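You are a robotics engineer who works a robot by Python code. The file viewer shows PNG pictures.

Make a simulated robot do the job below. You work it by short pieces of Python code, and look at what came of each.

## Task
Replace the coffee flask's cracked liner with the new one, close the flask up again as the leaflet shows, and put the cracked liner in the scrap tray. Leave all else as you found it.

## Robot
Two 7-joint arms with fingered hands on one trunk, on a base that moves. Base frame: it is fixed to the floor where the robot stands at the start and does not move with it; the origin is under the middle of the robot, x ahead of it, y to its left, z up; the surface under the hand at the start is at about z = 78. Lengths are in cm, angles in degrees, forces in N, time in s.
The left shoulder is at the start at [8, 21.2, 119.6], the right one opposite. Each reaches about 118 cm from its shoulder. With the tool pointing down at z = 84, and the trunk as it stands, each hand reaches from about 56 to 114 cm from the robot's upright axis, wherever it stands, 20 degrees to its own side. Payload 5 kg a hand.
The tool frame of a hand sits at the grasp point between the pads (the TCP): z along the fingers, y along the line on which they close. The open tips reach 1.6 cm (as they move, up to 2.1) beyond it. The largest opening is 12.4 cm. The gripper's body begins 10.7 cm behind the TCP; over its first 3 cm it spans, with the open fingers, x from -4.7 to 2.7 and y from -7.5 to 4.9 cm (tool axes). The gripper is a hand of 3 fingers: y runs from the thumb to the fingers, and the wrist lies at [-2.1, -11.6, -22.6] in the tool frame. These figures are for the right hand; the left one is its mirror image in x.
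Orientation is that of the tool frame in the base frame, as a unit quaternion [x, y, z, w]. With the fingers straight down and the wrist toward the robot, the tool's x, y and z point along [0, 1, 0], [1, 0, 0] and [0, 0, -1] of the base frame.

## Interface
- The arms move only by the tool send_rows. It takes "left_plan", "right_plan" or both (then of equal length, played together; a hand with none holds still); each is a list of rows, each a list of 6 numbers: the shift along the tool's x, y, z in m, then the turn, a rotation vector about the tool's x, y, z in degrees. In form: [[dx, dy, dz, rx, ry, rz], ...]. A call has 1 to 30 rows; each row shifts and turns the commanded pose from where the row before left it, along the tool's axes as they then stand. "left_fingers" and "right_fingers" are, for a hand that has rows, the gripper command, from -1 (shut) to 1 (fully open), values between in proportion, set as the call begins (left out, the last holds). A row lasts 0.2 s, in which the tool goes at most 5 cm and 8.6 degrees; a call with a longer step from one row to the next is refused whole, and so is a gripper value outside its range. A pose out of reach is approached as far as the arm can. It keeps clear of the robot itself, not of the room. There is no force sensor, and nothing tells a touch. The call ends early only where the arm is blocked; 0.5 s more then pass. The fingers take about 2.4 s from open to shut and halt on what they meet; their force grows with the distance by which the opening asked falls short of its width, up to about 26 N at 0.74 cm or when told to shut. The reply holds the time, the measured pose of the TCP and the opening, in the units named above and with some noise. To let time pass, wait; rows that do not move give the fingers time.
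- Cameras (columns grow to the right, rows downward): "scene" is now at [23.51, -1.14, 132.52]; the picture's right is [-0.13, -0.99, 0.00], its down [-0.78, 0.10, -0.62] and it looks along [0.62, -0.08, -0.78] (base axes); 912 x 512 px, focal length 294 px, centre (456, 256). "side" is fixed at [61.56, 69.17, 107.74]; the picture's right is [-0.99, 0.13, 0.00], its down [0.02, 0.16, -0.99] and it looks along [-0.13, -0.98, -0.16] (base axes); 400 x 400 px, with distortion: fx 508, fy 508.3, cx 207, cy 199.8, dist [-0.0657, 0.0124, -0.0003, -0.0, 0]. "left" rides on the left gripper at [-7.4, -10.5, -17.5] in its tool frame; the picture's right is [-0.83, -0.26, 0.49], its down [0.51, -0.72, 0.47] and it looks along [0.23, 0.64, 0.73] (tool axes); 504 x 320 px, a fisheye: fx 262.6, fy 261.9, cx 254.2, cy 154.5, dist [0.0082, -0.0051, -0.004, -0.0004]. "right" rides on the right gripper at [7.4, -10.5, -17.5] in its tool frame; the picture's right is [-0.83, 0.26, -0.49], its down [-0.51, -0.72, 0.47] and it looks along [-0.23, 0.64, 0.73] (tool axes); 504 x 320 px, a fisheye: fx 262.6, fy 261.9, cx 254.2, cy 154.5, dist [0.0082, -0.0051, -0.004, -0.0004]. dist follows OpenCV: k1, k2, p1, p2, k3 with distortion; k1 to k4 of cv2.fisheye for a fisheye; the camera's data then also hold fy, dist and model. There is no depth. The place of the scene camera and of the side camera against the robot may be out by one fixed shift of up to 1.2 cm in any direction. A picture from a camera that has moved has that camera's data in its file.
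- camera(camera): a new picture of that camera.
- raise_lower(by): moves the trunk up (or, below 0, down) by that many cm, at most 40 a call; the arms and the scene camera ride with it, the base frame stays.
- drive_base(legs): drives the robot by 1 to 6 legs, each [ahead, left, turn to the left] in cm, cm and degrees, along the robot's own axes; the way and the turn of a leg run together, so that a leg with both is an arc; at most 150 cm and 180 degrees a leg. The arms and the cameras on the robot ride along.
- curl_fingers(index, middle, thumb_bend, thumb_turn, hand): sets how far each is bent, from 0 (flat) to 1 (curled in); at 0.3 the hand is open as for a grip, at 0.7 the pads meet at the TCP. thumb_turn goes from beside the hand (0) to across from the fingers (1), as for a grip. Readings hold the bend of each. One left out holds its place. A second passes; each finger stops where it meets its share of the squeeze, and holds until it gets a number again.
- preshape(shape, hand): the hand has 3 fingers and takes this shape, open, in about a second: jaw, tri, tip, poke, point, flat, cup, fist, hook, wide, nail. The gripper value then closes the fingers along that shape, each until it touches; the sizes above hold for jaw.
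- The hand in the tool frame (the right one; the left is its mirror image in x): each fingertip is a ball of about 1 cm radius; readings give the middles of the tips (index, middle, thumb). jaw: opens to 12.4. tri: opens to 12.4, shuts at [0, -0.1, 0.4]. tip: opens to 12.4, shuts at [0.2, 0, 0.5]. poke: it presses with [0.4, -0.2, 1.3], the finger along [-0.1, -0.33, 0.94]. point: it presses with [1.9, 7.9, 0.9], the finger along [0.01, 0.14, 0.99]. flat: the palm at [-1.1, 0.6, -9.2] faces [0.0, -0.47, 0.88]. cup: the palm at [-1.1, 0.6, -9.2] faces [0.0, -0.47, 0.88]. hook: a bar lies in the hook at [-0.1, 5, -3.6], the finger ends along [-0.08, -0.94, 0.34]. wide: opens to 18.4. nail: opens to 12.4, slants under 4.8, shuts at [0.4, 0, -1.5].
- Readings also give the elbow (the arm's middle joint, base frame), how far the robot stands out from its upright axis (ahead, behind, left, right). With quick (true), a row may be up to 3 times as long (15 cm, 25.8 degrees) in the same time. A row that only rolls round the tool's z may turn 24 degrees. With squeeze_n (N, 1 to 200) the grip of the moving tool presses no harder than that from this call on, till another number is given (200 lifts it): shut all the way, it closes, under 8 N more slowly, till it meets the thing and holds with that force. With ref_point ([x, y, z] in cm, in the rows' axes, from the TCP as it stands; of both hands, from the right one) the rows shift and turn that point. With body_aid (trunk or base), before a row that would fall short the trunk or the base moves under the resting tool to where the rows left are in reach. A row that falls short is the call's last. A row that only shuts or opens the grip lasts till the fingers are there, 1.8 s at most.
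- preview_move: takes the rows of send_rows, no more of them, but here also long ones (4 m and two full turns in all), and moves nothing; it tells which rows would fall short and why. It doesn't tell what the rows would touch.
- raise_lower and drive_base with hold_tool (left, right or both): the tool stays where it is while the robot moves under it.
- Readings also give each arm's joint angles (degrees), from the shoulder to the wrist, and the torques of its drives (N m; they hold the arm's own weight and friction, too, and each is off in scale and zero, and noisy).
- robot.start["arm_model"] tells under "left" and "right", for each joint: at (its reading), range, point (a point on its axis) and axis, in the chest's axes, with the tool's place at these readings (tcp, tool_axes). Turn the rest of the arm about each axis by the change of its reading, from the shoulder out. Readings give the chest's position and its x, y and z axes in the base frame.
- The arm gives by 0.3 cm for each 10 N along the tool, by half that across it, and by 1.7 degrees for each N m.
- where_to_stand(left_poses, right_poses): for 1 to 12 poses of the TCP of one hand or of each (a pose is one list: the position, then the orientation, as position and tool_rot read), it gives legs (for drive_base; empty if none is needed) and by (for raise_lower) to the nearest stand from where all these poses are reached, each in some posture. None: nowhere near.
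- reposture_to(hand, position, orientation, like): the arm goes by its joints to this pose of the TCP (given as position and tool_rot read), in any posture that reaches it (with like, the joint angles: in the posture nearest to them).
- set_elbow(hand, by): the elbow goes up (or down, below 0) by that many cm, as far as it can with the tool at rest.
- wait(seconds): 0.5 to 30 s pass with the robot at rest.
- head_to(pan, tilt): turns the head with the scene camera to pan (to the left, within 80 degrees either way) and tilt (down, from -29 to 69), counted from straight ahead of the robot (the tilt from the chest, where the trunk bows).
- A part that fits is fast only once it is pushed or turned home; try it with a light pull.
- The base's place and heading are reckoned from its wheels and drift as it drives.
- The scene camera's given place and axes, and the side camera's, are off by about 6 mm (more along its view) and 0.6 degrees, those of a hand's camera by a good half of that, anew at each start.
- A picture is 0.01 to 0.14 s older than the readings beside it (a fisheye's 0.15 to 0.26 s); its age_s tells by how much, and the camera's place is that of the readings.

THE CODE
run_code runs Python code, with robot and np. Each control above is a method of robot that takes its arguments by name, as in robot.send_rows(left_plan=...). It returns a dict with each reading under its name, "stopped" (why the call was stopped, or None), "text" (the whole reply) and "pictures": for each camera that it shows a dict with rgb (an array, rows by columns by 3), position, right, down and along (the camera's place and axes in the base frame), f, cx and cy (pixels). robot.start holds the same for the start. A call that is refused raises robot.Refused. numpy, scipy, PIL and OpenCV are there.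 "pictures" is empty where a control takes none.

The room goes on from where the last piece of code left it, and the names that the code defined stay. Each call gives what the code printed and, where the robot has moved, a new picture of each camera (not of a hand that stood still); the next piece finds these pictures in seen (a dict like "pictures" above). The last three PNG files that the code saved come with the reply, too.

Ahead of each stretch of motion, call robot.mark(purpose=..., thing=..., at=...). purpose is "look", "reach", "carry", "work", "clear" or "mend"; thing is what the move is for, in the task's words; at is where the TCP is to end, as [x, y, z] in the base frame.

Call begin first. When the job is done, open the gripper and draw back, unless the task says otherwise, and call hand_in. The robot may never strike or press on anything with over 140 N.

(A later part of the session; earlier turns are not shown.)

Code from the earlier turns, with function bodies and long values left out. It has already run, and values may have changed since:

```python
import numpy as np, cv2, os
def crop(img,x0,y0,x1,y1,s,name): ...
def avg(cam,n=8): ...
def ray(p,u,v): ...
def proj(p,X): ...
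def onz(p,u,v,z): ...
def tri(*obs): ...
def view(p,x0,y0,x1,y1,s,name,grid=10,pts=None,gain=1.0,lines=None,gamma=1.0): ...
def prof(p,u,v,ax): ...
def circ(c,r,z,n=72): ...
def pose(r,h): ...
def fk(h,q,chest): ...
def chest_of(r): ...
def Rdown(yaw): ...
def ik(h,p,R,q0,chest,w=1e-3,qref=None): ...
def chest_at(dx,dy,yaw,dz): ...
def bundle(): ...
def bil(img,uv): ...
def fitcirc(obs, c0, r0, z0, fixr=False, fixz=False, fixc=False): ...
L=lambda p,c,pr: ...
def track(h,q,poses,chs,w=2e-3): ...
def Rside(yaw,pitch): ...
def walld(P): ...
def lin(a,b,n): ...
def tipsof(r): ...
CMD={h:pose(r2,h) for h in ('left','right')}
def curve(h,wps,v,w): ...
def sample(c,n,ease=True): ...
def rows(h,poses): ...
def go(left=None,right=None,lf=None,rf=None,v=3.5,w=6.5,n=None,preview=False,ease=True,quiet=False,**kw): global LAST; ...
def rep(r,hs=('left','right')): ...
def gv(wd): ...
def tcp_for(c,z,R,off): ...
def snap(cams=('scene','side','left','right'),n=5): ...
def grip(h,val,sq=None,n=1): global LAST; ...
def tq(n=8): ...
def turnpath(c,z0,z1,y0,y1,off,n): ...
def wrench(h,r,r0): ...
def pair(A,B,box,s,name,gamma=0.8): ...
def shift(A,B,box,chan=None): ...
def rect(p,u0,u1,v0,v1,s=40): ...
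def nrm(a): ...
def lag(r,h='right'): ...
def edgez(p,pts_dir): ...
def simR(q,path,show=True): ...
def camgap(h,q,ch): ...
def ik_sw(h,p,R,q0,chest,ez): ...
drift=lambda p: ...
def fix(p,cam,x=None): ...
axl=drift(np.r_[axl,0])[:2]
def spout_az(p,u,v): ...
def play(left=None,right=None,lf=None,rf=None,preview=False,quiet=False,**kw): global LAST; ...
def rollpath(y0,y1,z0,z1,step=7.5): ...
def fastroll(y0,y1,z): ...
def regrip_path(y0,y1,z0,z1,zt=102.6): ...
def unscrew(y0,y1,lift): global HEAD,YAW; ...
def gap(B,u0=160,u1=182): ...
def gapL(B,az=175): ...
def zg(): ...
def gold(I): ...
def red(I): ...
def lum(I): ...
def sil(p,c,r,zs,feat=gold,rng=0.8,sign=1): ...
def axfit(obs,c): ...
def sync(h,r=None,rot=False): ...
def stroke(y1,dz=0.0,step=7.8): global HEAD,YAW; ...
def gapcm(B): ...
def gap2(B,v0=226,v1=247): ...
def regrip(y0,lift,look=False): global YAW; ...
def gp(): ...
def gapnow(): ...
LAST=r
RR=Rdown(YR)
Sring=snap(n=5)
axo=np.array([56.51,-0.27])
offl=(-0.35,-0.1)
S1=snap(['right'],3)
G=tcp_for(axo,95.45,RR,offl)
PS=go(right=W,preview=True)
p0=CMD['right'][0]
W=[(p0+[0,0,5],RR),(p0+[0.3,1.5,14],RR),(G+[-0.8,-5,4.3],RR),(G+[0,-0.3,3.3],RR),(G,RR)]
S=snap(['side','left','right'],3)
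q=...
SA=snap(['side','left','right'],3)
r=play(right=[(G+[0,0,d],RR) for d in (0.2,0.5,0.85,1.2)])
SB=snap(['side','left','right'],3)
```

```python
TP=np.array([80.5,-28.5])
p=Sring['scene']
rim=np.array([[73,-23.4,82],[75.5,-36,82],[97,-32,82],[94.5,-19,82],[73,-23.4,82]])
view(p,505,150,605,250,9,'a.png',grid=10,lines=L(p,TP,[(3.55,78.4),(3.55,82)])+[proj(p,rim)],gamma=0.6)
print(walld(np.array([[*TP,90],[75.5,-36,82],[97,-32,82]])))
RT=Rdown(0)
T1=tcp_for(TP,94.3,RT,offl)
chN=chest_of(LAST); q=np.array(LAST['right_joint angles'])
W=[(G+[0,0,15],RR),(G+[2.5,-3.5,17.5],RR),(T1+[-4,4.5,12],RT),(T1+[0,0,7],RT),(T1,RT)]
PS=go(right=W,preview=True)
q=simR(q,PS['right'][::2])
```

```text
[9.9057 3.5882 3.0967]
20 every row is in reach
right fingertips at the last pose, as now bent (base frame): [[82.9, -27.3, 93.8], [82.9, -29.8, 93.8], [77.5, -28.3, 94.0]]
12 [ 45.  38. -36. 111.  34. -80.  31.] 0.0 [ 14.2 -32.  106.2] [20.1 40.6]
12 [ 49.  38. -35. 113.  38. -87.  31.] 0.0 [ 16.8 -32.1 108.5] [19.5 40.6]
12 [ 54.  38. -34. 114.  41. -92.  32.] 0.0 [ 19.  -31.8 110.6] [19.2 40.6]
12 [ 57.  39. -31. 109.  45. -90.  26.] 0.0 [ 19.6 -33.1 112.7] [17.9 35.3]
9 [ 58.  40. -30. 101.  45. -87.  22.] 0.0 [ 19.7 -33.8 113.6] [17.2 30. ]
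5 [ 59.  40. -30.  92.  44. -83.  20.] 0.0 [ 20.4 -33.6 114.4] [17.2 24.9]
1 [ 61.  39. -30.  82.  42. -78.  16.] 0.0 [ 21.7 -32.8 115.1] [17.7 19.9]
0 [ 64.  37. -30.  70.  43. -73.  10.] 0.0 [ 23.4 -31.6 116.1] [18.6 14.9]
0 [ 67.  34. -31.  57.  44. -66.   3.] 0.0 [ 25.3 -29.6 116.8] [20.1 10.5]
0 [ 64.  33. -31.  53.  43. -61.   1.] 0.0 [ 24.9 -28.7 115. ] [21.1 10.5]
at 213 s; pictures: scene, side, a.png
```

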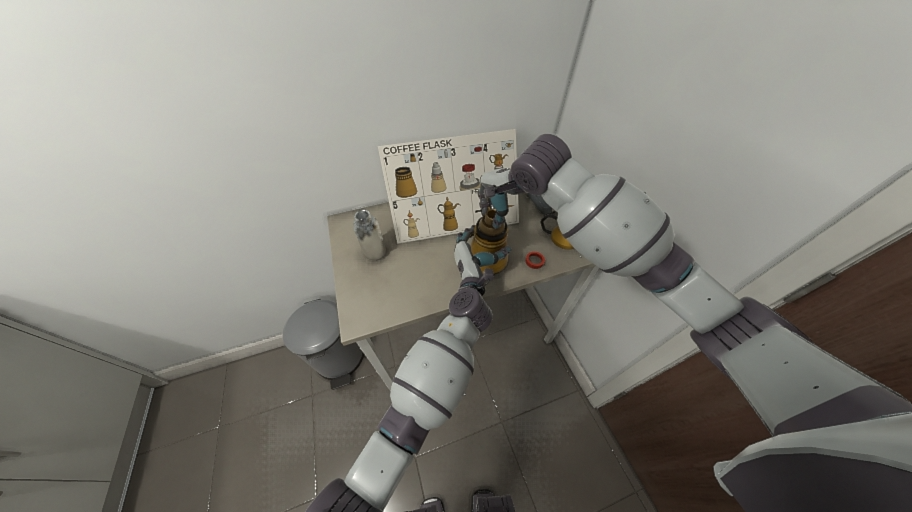

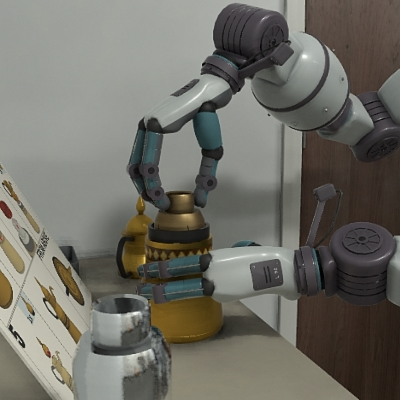

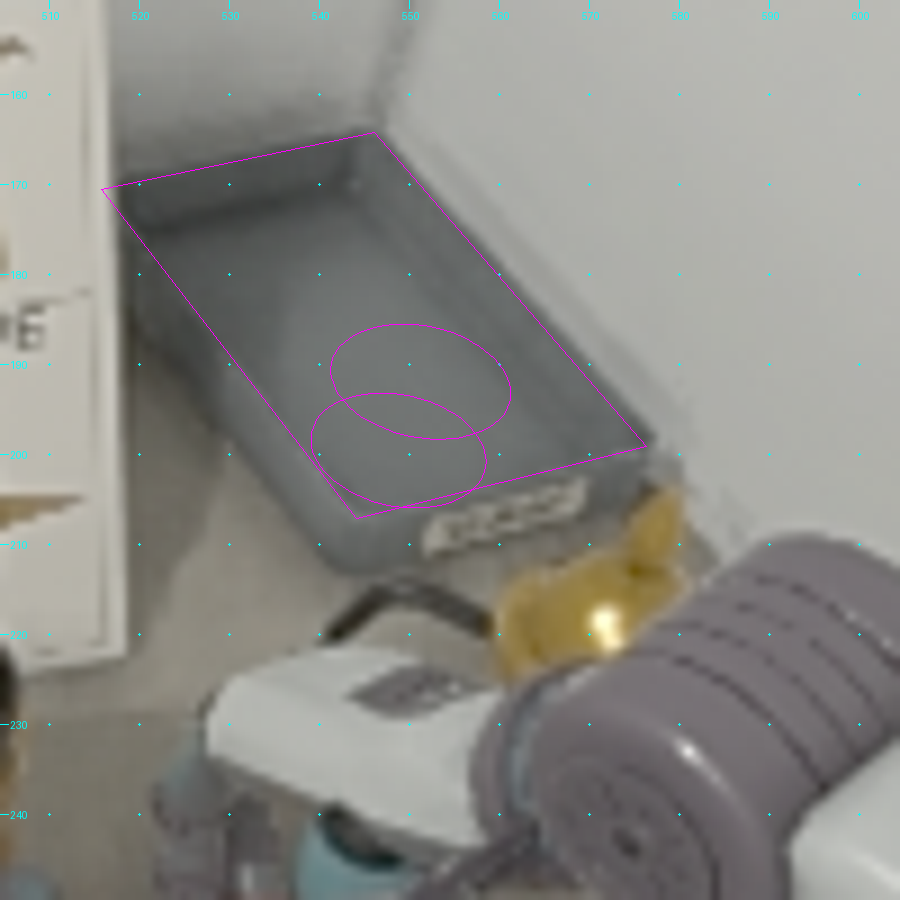

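```python
TP=np.array([81,-28.3]); RT=Rdown(-10)
T1=tcp_for(TP,95.7,RT,offl)
G2=G+[0.05,0.1,0]
W=[(G2+[0,0,8],RR),(G2+[0,0,14.5],RR),(G2+[0.2,-0.2,16.5],RR),(G2+[4,-4.6,17.7],Rdown(9)),(T1+[-4,4.5,11],Rdown(-8)),(T1+[0,0,5],RT),(T1,RT)]
PS=go(right=W,preview=True,v=3.0)
for p,R in PS['right']: print(p.round(2))
q=simR(np.array(LAST['right_joint angles']),PS['right'][::3]+PS['right'][-1:])
```

```text
23 every row is in reach
right fingertips at the last pose, as now bent (base frame): [[83.6, -27.6, 95.2], [83.1, -30.1, 95.2], [78.2, -27.6, 95.4]]
[56.55  0.12 97.65]
[56.57  0.16 99.81]
[ 56.58   0.19 102.67]
[ 56.59   0.19 105.55]
[ 56.59   0.19 108.42]
[5.6690e+01 9.0000e-02 1.1145e+02]
[ 57.76  -1.11 112.65]
[ 59.97  -3.69 113.12]
[ 61.87  -5.89 113.1 ]
[ 63.76  -8.07 112.86]
[ 65.68 -10.29 112.43]
[ 67.61 -12.52 111.84]
[ 69.51 -14.72 111.11]
[ 71.39 -16.87 110.25]
[ 73.2  -18.95 109.29]
[ 74.93 -20.93 108.25]
[ 76.55 -22.78 107.15]
[ 78.17 -24.62 105.85]
[ 79.92 -26.58 103.9 ]
[ 81.06 -27.86 101.56]
[ 81.16 -27.97  99.02]
[ 81.16 -27.97  96.8 ]
[ 81.16 -27.97  95.7 ]
12 [ 44.  38. -37. 111.  34. -80.  31.] 0.0 [ 14. -32. 106.] [20.1 40.7]
12 [ 50.  38. -35. 113.  38. -87.  32.] 0.0 [ 17.1 -32.  108.7] [19.5 40.7]
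11 [ 56.  38. -33. 113.  42. -93.  31.] 0.0 [ 20.  -31.9 111.8] [19.  39.3]
6 [ 58.  39. -31. 103.  42. -90.  27.] 0.0 [ 20.5 -32.9 113.5] [17.9 32.4]
-1 [ 60.  39. -31.  92.  40. -85.  25.] 0.0 [ 21.3 -32.8 114.6] [17.8 26.1]
-6 [ 63.  37. -31.  79.  37. -79.  23.] 0.0 [ 22.8 -31.8 115.5] [18.5 20. ]
-9 [ 66.  35. -32.  63.  36. -70.  17.] 0.0 [ 25.  -29.8 116.7] [20.  14.1]
-10 [ 65.  33. -32.  55.  36. -63.  15.] 0.0 [ 25.3 -28.3 115.2] [21.5 12.6]
-10 [ 64.  32. -32.  54.  36. -62.  15.] 0.0 [ 25.2 -28.1 114.8] [21.7 12.6]
at 213 s; pictures: scene, side
```

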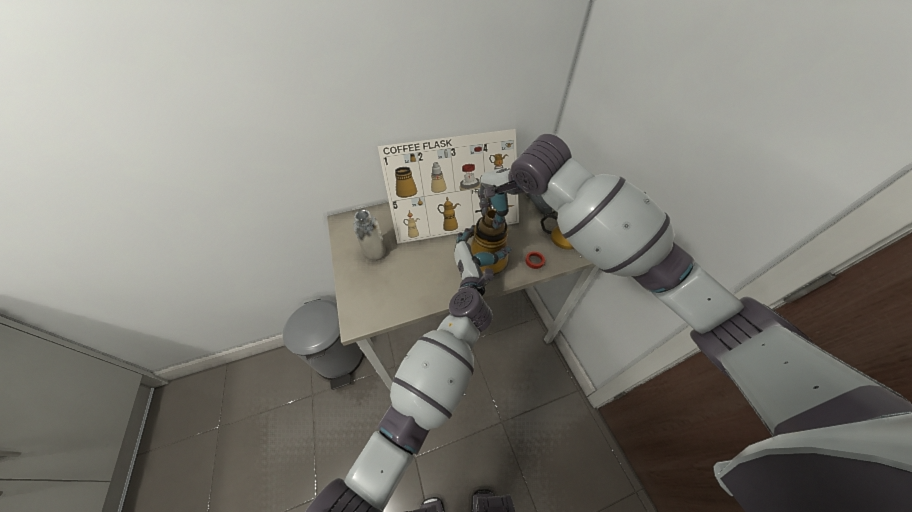

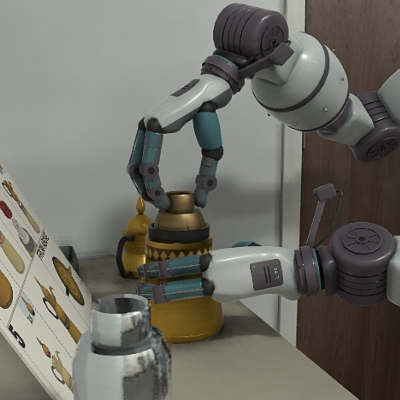

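```python
robot.mark(purpose='carry',thing='cracked liner',at=T1.round(1).tolist())
r=go(right=[(G2+[0,0,15.6],RR)],v=2.6)
rep(r,['left'])
SU=snap(['side','left','right'],3); PU=pose(r,'right')
view(SU['side'],110,60,250,260,4.5,'a.png',grid=10,lines=L(SU['side'],axo,[(3.55,95.1),(3.55,106),(2.05,PU[0][2]+0.5),(4.22,93)]),gamma=0.8)
view(SU['left'],220,0,504,250,3.5,'b.png',grid=20,lines=L(SU['left'],axo,[(3.55,95.1),(3.55,100),(4.22,93)]),gamma=0.8)
```

```text
t 214.9 right p [5.6350e+01 1.1000e-01 1.1116e+02] err [-0.24 -0.08  0.11] rot [0.2 0.3 0.2] w 3.31 elbow [19.31, -31.96, 110.6] q [54.7, 37.9, -33.4, 114.5, 41.9, -92.5, 31.8] tq [31.29, 4.83, 13.25, 5.73, -0.54, 1.52, 0.03]
t 214.9 left p [56.83 -0.78 86.54] err [-0.07 -0.09  0.24] rot [-0.   0.   0.1] w 9.34 elbow [-2.2, 35.18, 89.58] q [16.5, -0.8, -36.5, 88.8, -57.0, -27.7, 143.9] tq [19.46, -11.75, 0.77, 16.84, -0.51, 0.2, -0.11]
at 215 s; pictures: scene, right, side, a.png, b.png
```

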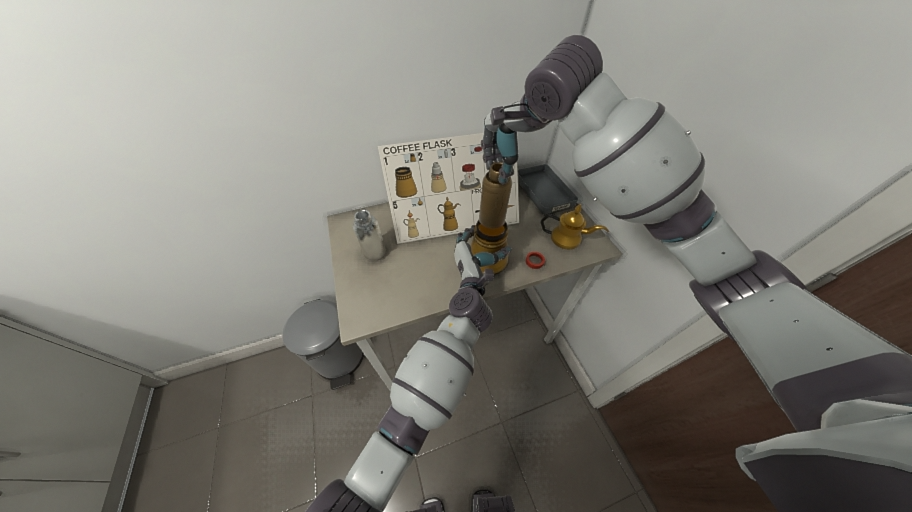

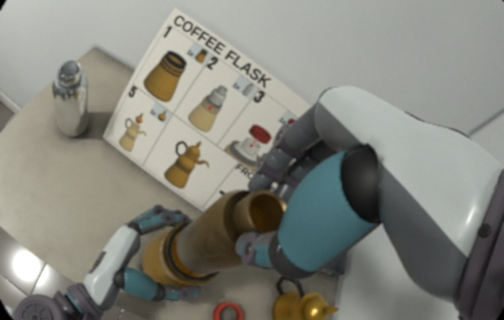

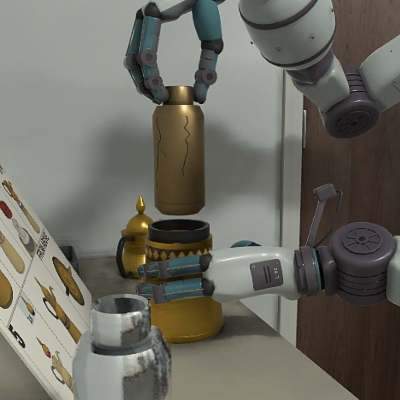

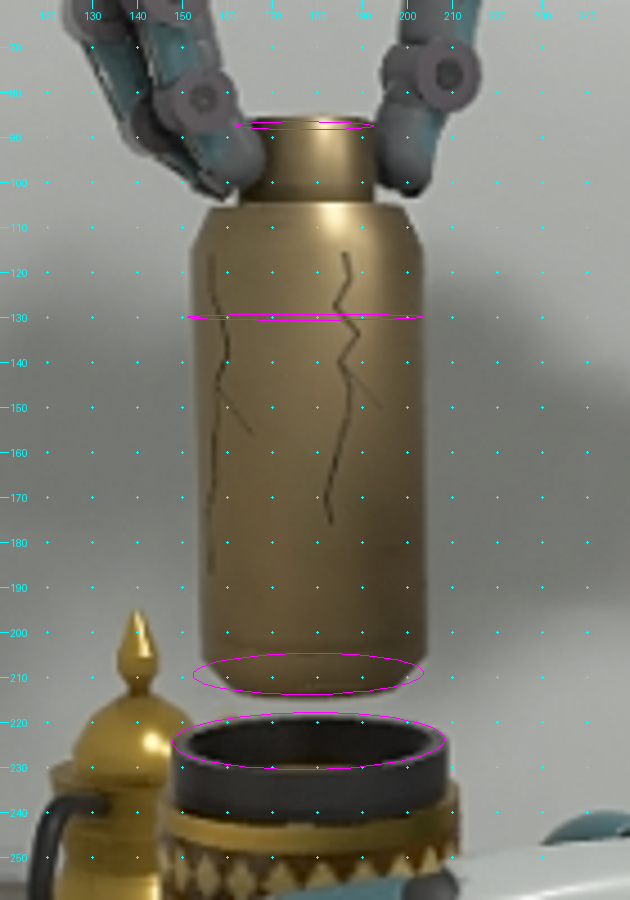

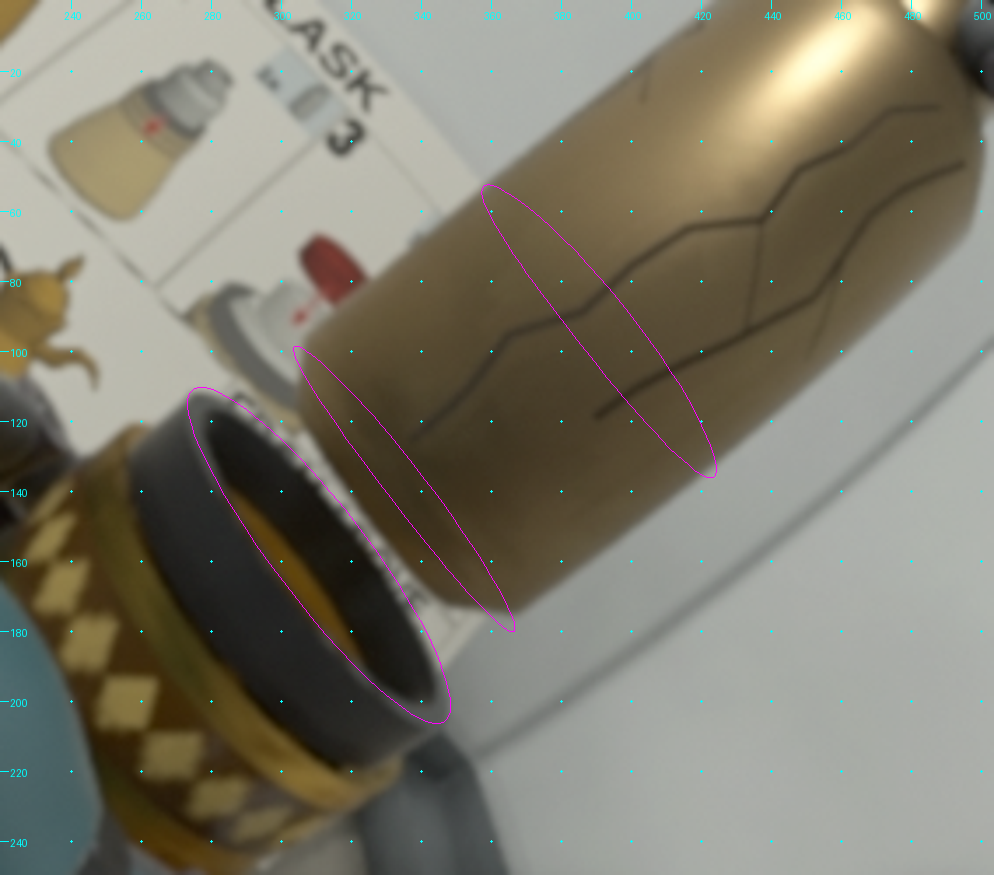

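```python
T1=tcp_for(TP,95.8,RT,offl)
W=[(G2+[3.5,-4.0,16.8],Rdown(9)),(T1+[-4,4.5,10.5],Rdown(-8)),(T1+[0,0,5],RT),(T1,RT)]
r=go(right=W,v=2.8)
S=snap(['side','scene','right'],3); p,R=pose(r,'right')
c=(p+R.apply([offl[0],offl[1],0]))[:2]
view(S['right'],130,150,330,320,5,'a.png',grid=20,lines=L(S['right'],c,[(2.6,p[2]-16.35),(3.5,p[2]-15.3)])+[proj(S['right'],rim)],gamma=0.6)
view(S['scene'],505,130,605,250,8,'b.png',grid=10,gamma=0.6)
```

```text
t 219.2 right p [ 80.99 -28.21  95.75] err [-0.17 -0.24 -0.05] rot [0.4 0.3 0.3] w 3.18 elbow [25.26, -28.25, 114.52] q [64.1, 32.2, -31.1, 54.5, 35.7, -62.3, 14.0] tq [40.33, 8.57, 10.85, 9.59, -0.15, 1.64, -0.19]
at 219 s; pictures: scene, right, side, a.png, b.png
```

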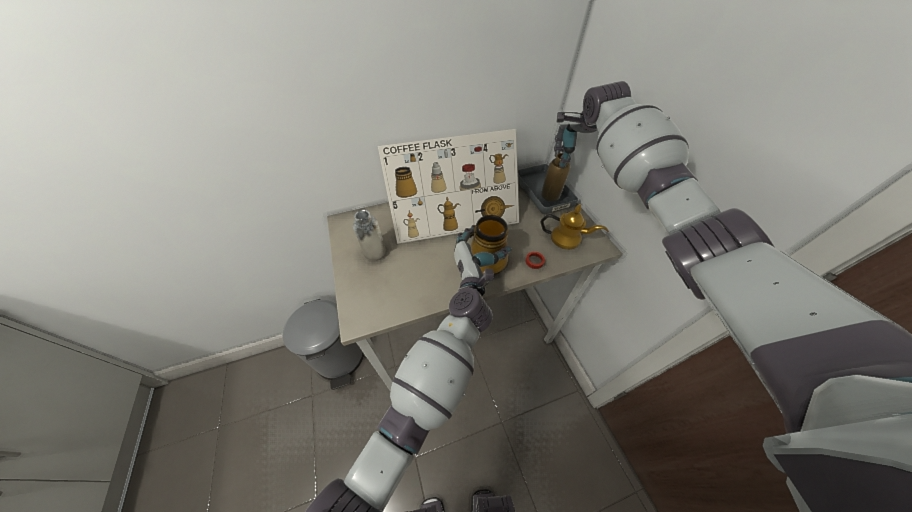

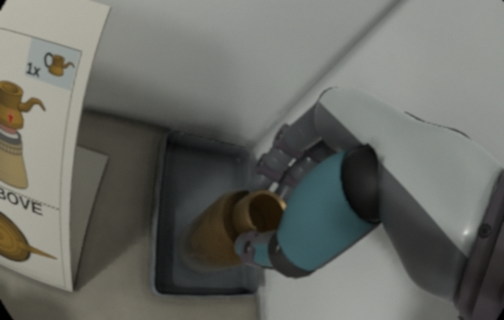

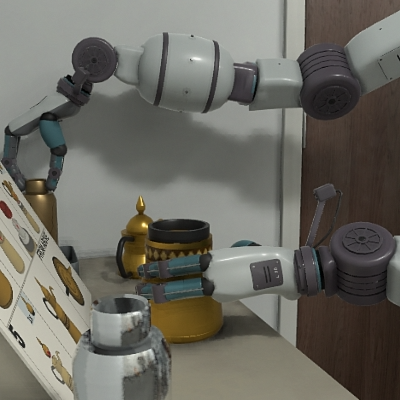

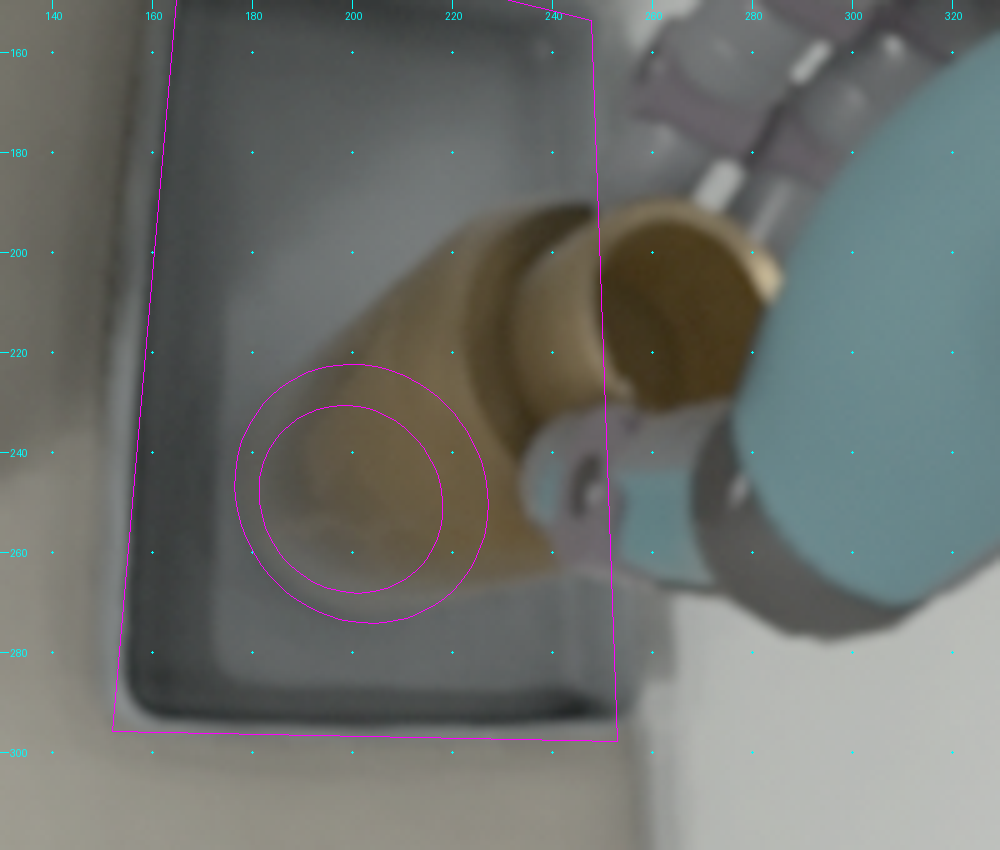

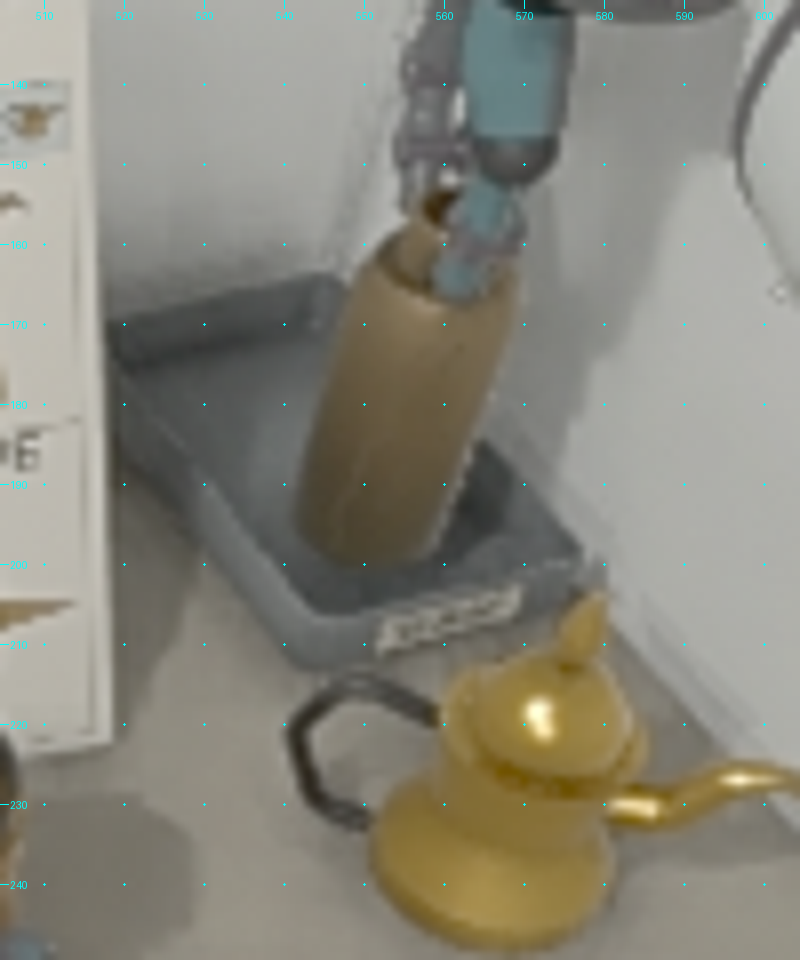

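```python
SA=S; sync('right'); p0=CMD['right'][0]
r=play(right=[(p0-[0,0,d],RT) for d in (0.4,0.8,1.1,1.25)])
SB=snap(['side','scene','right'],3)
print('lag',lag(r),'liner in hand',shift(SA['right'],SB['right'],(225,188,275,228),1),'tray',shift(SA['right'],SB['right'],(145,270,175,302),1))
pair(SA['right'],SB['right'],(150,170,300,300),3.5,'a.png')
pair(SA['side'],SB['side'],(0,150,90,290),5,'b.png')
```

```text
t 220.2 right p [ 80.98 -28.07  94.75] err [-0.01  0.14  0.25] rot [0.3 0.1 0.3] w 3.18 elbow [25.31, -27.71, 114.51] q [63.7, 31.8, -31.1, 53.6, 35.6, -61.2, 13.8] tq [38.09, 7.36, 10.49, 7.15, -0.02, 0.95, -0.1]
lag -0.25 liner in hand [0.23 0.01] tray [2.75 0.34]
at 220 s; pictures: scene, right, side, a.png, b.png
```

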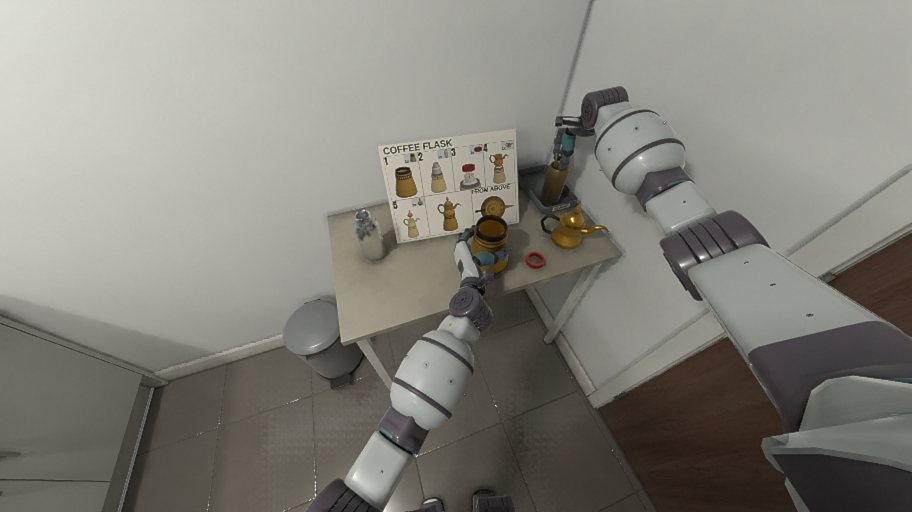

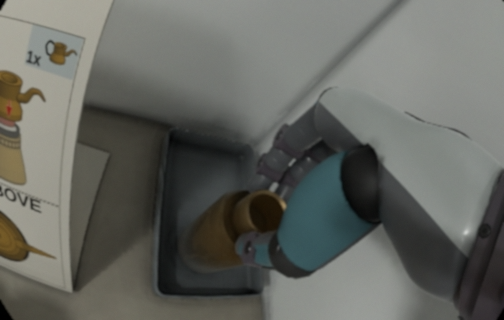

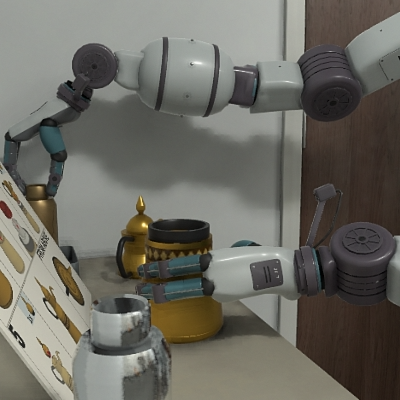

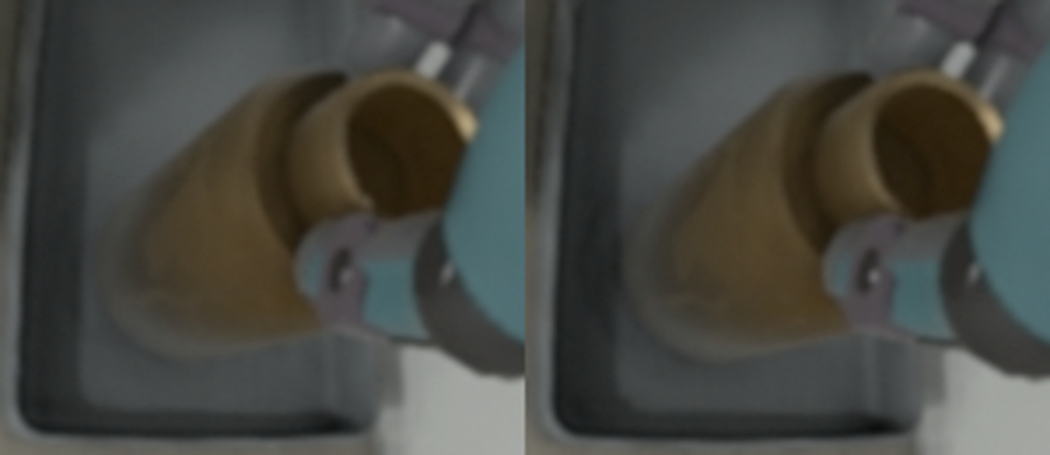

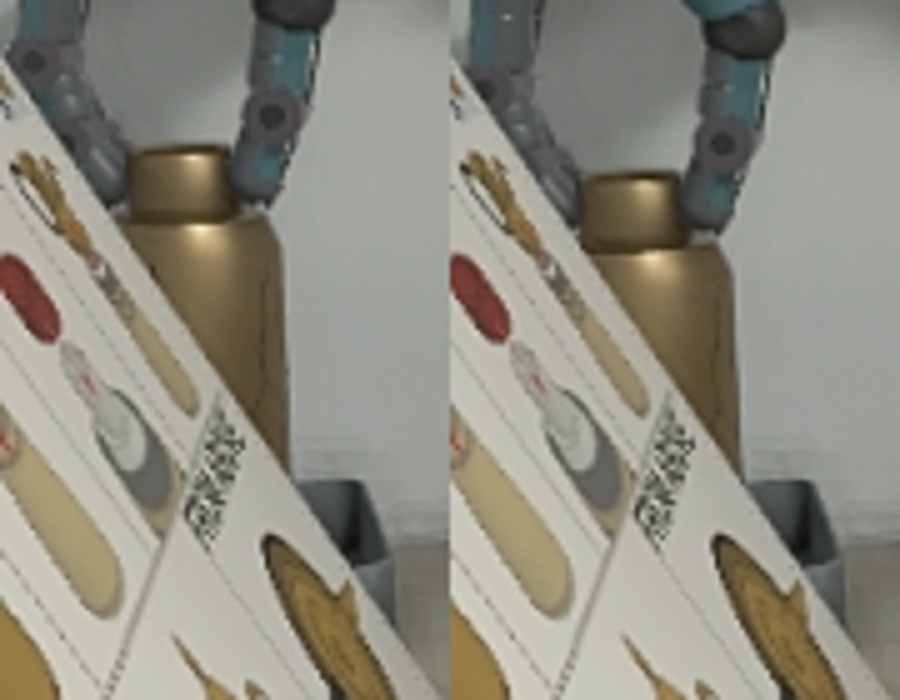

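```python
robot.mark(purpose='clear',thing='cracked liner',at=[81,-28,102])
p1=CMD['right'][0]+[0,0,0.15]
r=play(right=[(p1,RT)]*4,rf=gv(7.6))
SC=snap(n=5)
print('liner shift in cam',shift(SB['right'],SC['right'],(225,195,262,225),1), r['right_fingertips'])
PN=[(2.05,95.2),(2.05,92.75),(3.5,91.2),(3.5,79.2),(2.6,78.2)]
for c,pp,hw in (('side',SC['side'],70),('scene',SC['scene'],35),('right',SU['right'],50)):
    q=proj(pp,np.array([[*axl,92. if c=='side' else 87]]))[0]
    view(pp,max(0,int(q[0]-hw)),max(0,int(q[1]-hw)),int(q[0]+hw),min(int(q[1]+hw),pp['rgb'].shape[0]),400/hw,c+'.png',grid=10,lines=L(pp,axl,PN),gamma=0.8)
```

```text
t 221.5 right p [ 80.93 -28.04  94.71] err [-0.06  0.17  0.06] rot [0.4 0.3 0.3] w 5.96 elbow [24.95, -27.68, 114.21] q [63.7, 31.8, -31.1, 53.8, 35.5, -61.3, 13.9] tq [40.87, 8.33, 10.87, 7.27, 0.12, 1.51, -0.24]
liner shift in cam [ 0.13 -0.32] [[0.83, 4.03, 0.48], [-1.6, 4.14, 0.47], [0.04, -4.33, 0.34]]
at 222 s; pictures: scene, right, side, side.png, scene.png, right.png
```

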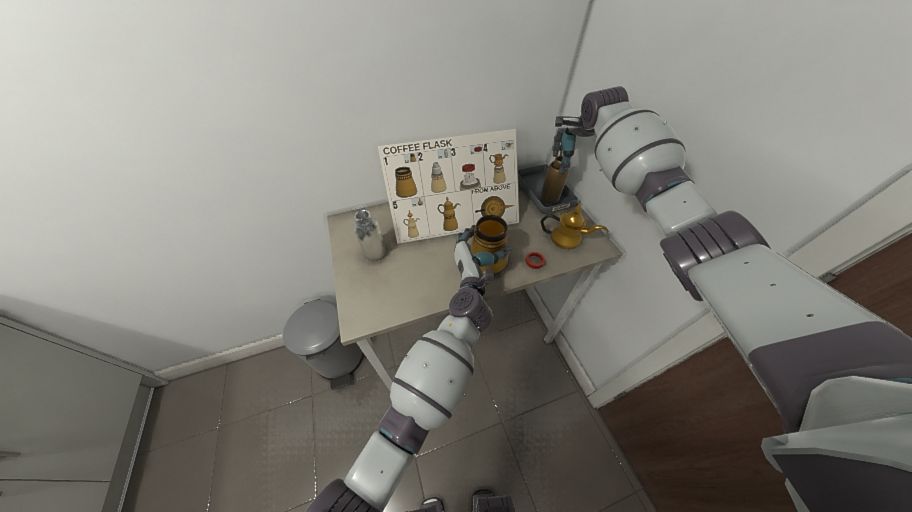

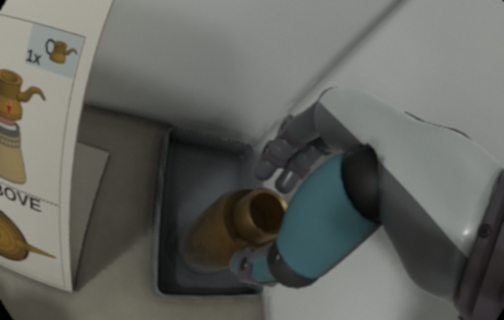

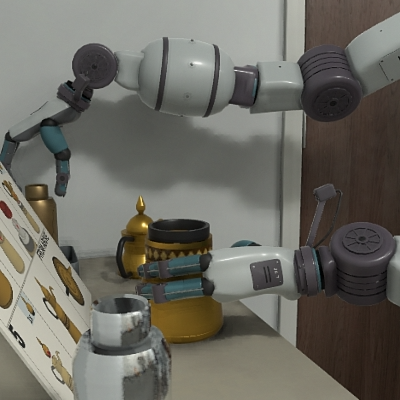

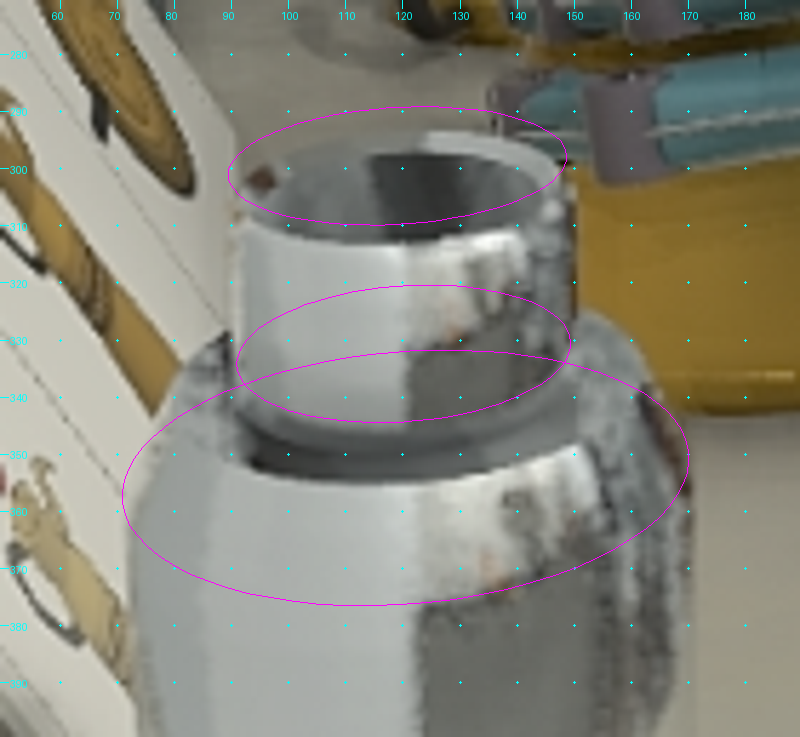

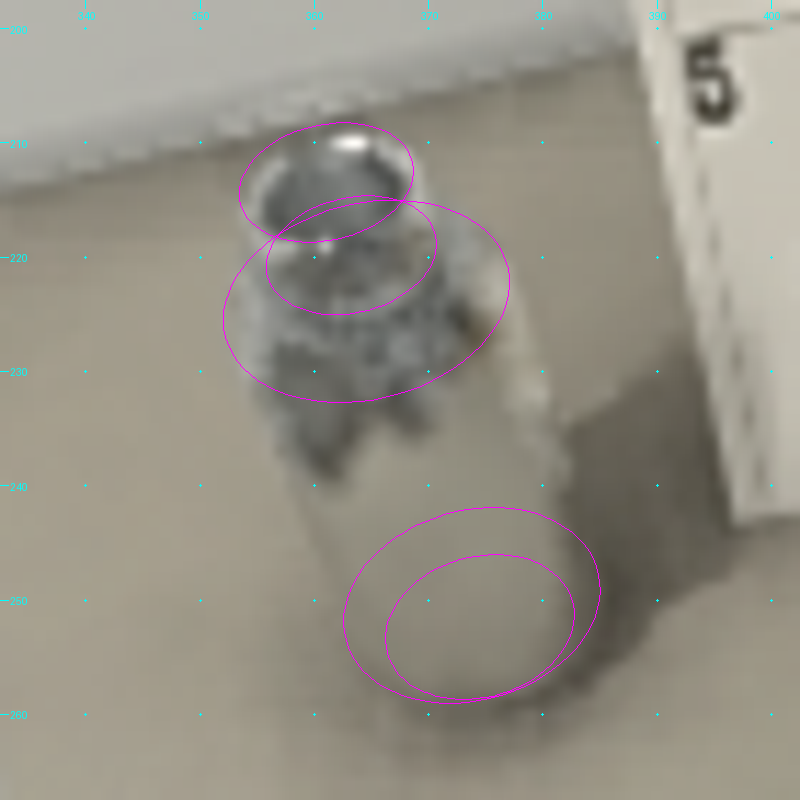

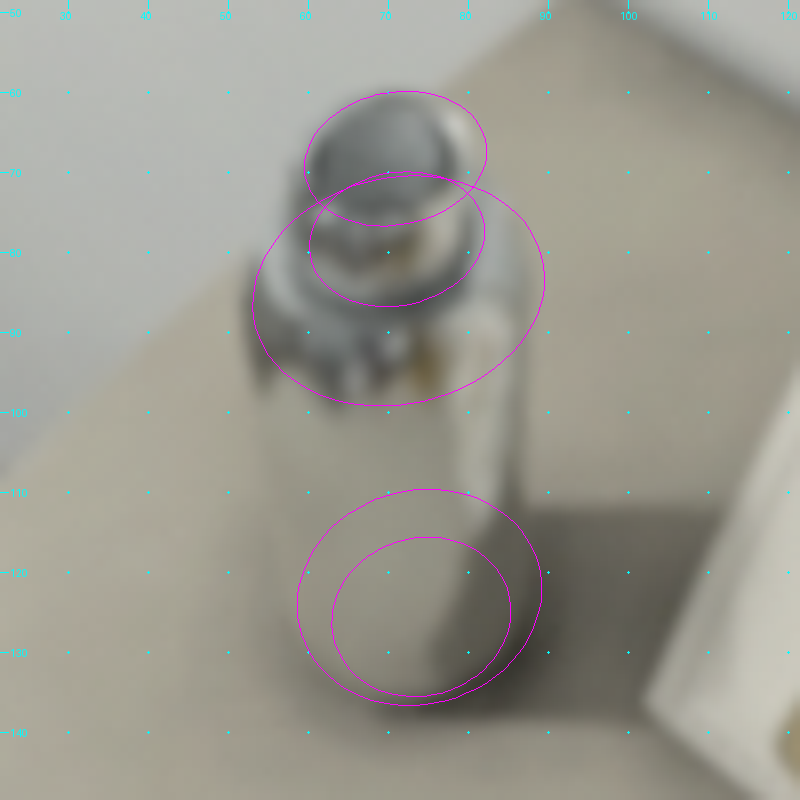

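```python
axl=np.array([63.38,34.85])
def segd(a,b,p):
    t=np.clip((p-a)@(b-a)/((b-a)@(b-a)),0,1); return np.linalg.norm(a+t*(b-a)-p),t
pl,Rl=pose(LAST,'left'); lcam=pl+Rl.apply([-7.4,-10.5,-17.5]); lwr=pl+Rl.apply([2.1,-11.6,-22.6]); print(lcam,lwr)
sync('right'); p0=CMD['right'][0]; chN=chest_of(LAST)
for yaw in (30,45,60):
    RN=Rdown(yaw); GN=tcp_for(axl,94.35,RN,offl)
    W=[(p0+[0,0,3.5],RT),(p0+[-5,1.5,6.5],Rdown(-6)),(np.array([66,-14,102.]),Rdown(5)),(np.array([62.5,14,102.]),Rdown(yaw*0.7)),(GN+[0,-3,6],RN),(GN+[0,0,3.5],RN),(GN,RN)]
    PS=go(right=W,preview=True,v=4.2)
    o=track('right',np.array(LAST['right_joint angles']),PS['right'],[chN]*len(PS['right']))
    for (p,R),(q,e,pts) in list(zip(PS['right'],o))[::3]+[(PS['right'][-1],o[-1])]:
        print(p.round(0),q.round(0),round(e,2),'elb',pts[3].round(0),'wall',walld(pts[3]).round(0),'d cam',np.round(segd(pts[3],pts[5],lcam),2),'d lwr',np.round(segd(pts[3],pts[5],lwr)[0],1))
```

```text
[38.76579835  4.40755724 97.41910851] [33.46502587  9.06936273 89.19479208]
21 every row is in reach
right fingertips at the last pose, as now bent (base frame): [[66.9, 38.1, 94.1], [68.1, 36.1, 94.1], [59.1, 32.7, 94.2]]
[ 81. -28.  96.] [ 64.  32. -31.  56.  35. -63.  15.] 0.0 elb [ 25. -28. 115.] wall [22.] d cam [37.5   0.27] d lwr 45.6
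[ 73. -25. 102.] [ 57.  40. -29.  77.  40. -72.  17.] 0.0 elb [ 19. -34. 113.] wall [17.] d cam [40.37  0.47] d lwr 48.8
[ 66. -14. 102.] [ 51.  41. -30.  95.  41. -77.  22.] 0.0 elb [ 16. -34. 111.] wall [17.] d cam [35.61  0.68] d lwr 45.0
[ 64.  -2. 102.] [ 52.  36. -35. 101.  38. -80.  24.] 0.0 elb [ 19. -30. 109.] wall [21.] d cam [29.2   0.67] d lwr 39.0
[ 63.  10. 102.] [ 55.  27. -41. 101.  34. -82.  25.] 0.0 elb [ 23. -23. 107.] wall [27.] d cam [23.1   0.56] d lwr 32.8
[ 63.  23. 102.] [ 59.  16. -47.  94.  32. -81.  24.] 0.0 elb [ 26. -15. 108.] wall [34.] d cam [18.29  0.39] d lwr 27.7
[63. 35. 99.] [ 61.   6. -52.  84.  28. -77.  24.] 0.0 elb [ 28.  -6. 108.] wall [43.] d cam [14.59  0.25] d lwr 23.0
[63. 35. 94.] [ 58.   5. -53.  81.  27. -73.  24.] 0.0 elb [ 27.  -6. 106.] wall [43.] d cam [12.68  0.29] d lwr 20.9
21 every row is in reach
right fingertips at the last pose, as now bent (base frame): [[65.9, 39.0, 94.1], [67.6, 37.3, 94.1], [59.8, 31.7, 94.2]]
[ 81. -28.  96.] [ 64.  32. -31.  56.  35. -63.  15.] 0.0 elb [ 25. -28. 115.] wall [22.] d cam [37.5   0.27] d lwr 45.6
[ 73. -25. 102.] [ 57.  40. -29.  77.  40. -72.  17.] 0.0 elb [ 19. -34. 113.] wall [17.] d cam [40.36  0.47] d lwr 48.8
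[ 66. -14. 102.] [ 51.  41. -30.  95.  41. -77.  22.] 0.0 elb [ 16. -34. 111.] wall [17.] d cam [35.61  0.68] d lwr 45.0
[ 64.  -2. 102.] [ 52.  36. -35. 100.  41. -79.  20.] 0.0 elb [ 19. -31. 109.] wall [20.] d cam [29.69  0.67] d lwr 39.5
[ 63.  10. 102.] [ 55.  28. -41.  99.  41. -79.  16.] 0.0 elb [ 23. -24. 108.] wall [26.] d cam [24.05  0.56] d lwr 33.9
[ 63.  23. 102.] [ 60.  17. -46.  92.  42. -77.  10.] 0.0 elb [ 27. -16. 108.] wall [33.] d cam [19.32  0.4 ] d lwr 29.0
[63. 35. 99.] [ 62.   7. -51.  81.  40. -73.   7.] 0.0 elb [ 29.  -7. 109.] wall [41.] d cam [15.23  0.26] d lwr 24.2
[63. 35. 94.] [ 60.   6. -52.  79.  38. -69.   6.] 0.0 elb [ 28.  -7. 107.] wall [42.] d cam [13.1  0.3] d lwr 22.0
21 every row is in reach
right fingertips at the last pose, as now bent (base frame): [[64.8, 39.5, 94.1], [66.8, 38.3, 94.1], [60.7, 30.8, 94.2]]
[ 81. -28.  96.] [ 64.  32. -31.  56.  35. -63.  15.] 0.0 elb [ 25. -28. 115.] wall [22.] d cam [37.5   0.27] d lwr 45.6
[ 73. -25. 102.] [ 57.  40. -29.  77.  40. -72.  18.] 0.0 elb [ 19. -34. 113.] wall [17.] d cam [40.35  0.47] d lwr 48.8
[ 66. -14. 102.] [ 51.  41. -30.  95.  41. -77.  22.] 0.0 elb [ 16. -34. 111.] wall [17.] d cam [35.61  0.68] d lwr 45.0
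[ 64.  -3. 102.] [ 52.  36. -35.  99.  44. -77.  16.] 0.0 elb [ 19. -31. 109.] wall [20.] d cam [30.15  0.67] d lwr 39.9
[ 63.  10. 102.] [ 56.  28. -41.  97.  48. -77.   6.] 0.0 elb [ 23. -25. 109.] wall [25.] d cam [24.93  0.56] d lwr 34.8
[ 63.  23. 102.] [ 61.  18. -46.  89.  52. -76.  -5.] 0.0 elb [ 27. -16. 109.] wall [33.] d cam [20.22  0.39] d lwr 30.0
[63. 35. 99.] [ 63.   7. -51.  77.  51. -72. -10.] 0.0 elb [ 30.  -7. 110.] wall [41.] d cam [15.99  0.25] d lwr 25.3
[63. 35. 94.] [ 61.   7. -52.  75.  50. -68. -12.] 0.0 elb [ 28.  -7. 108.] wall [42.] d cam [13.77  0.29] d lwr 23.1
at 222 s; pictures: scene, side
```

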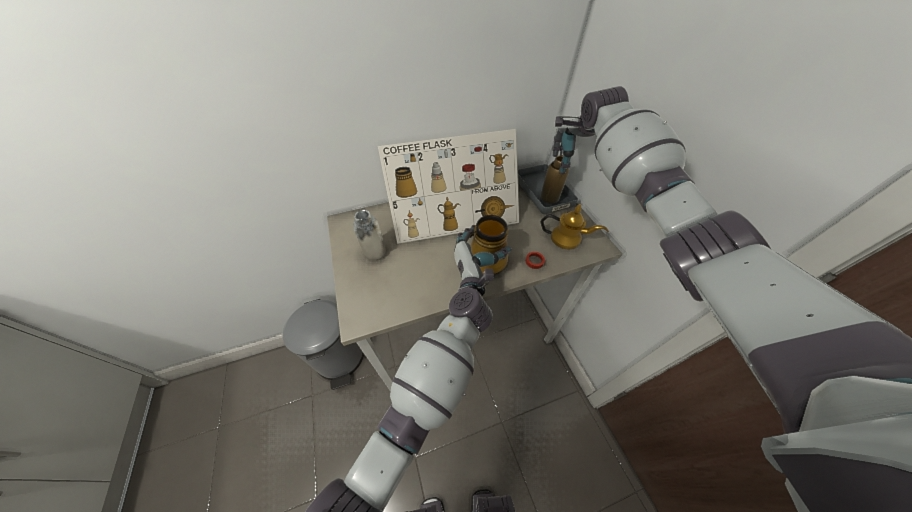

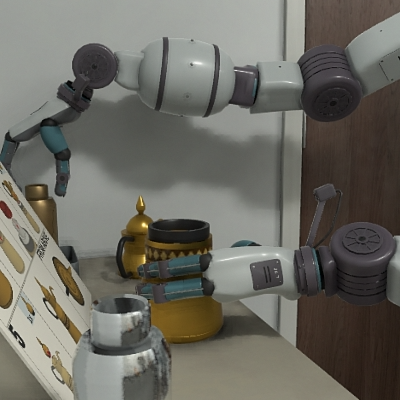

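```python
RN=Rdown(45); GN=tcp_for(axl,94.45,RN,offl)
robot.mark(purpose='reach',thing='new liner',at=GN.round(1).tolist())
W=[(p0+[0,0,3.8],RT),(p0+[-5,1.5,6.8],Rdown(-6)),(np.array([66,-14,102.]),Rdown(5)),(np.array([62.5,14,102.]),Rdown(31)),(GN+[-0.1,-3,6],RN),(GN+[0,0,3.5],RN),(GN,RN)]
r=go(right=W,v=4.0,rf=gv(7.6))
rep(r,['left'])
SA=snap(n=3)
pp=SA['right']; view(pp,170,140,330,300,5,'a.png',grid=10,lines=L(pp,axl,[(2.05,94.95),(2.05,92.5)]),gamma=0.8)
pp=SA['side']; view(pp,30,220,230,400,4.5,'b.png',grid=10,lines=L(pp,axl,[(2.05,94.95),(2.05,92.5)]),gamma=0.8)
p,R=pose(r,'right'); print('liner in tool frame',R.inv().apply(np.r_[axl,94.95]-p))
```

```text
t 226.6 right p [63.1  35.14 94.68] err [-0.1  -0.03  0.23] rot [0.1 0.3 0.3] w 7.34 elbow [27.6, -7.05, 107.12] q [59.8, 6.5, -52.0, 79.2, 38.7, -69.7, 6.2] tq [35.53, -6.55, 11.11, 7.62, 0.02, 1.57, -0.07]
t 226.6 left p [56.84 -0.82 86.55] err [-0.06 -0.13  0.25] rot [-0.  -0.1  0.2] w 9.05 elbow [-2.42, 35.08, 89.37] q [16.5, -0.9, -36.5, 88.7, -57.2, -27.7, 143.9] tq [19.22, -10.92, 1.47, 16.85, -0.48, 0.2, -0.1]
liner in tool frame [-0.40149833 -0.01003312 -0.27221026]
at 227 s; pictures: scene, right, left, side, a.png, b.png
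```

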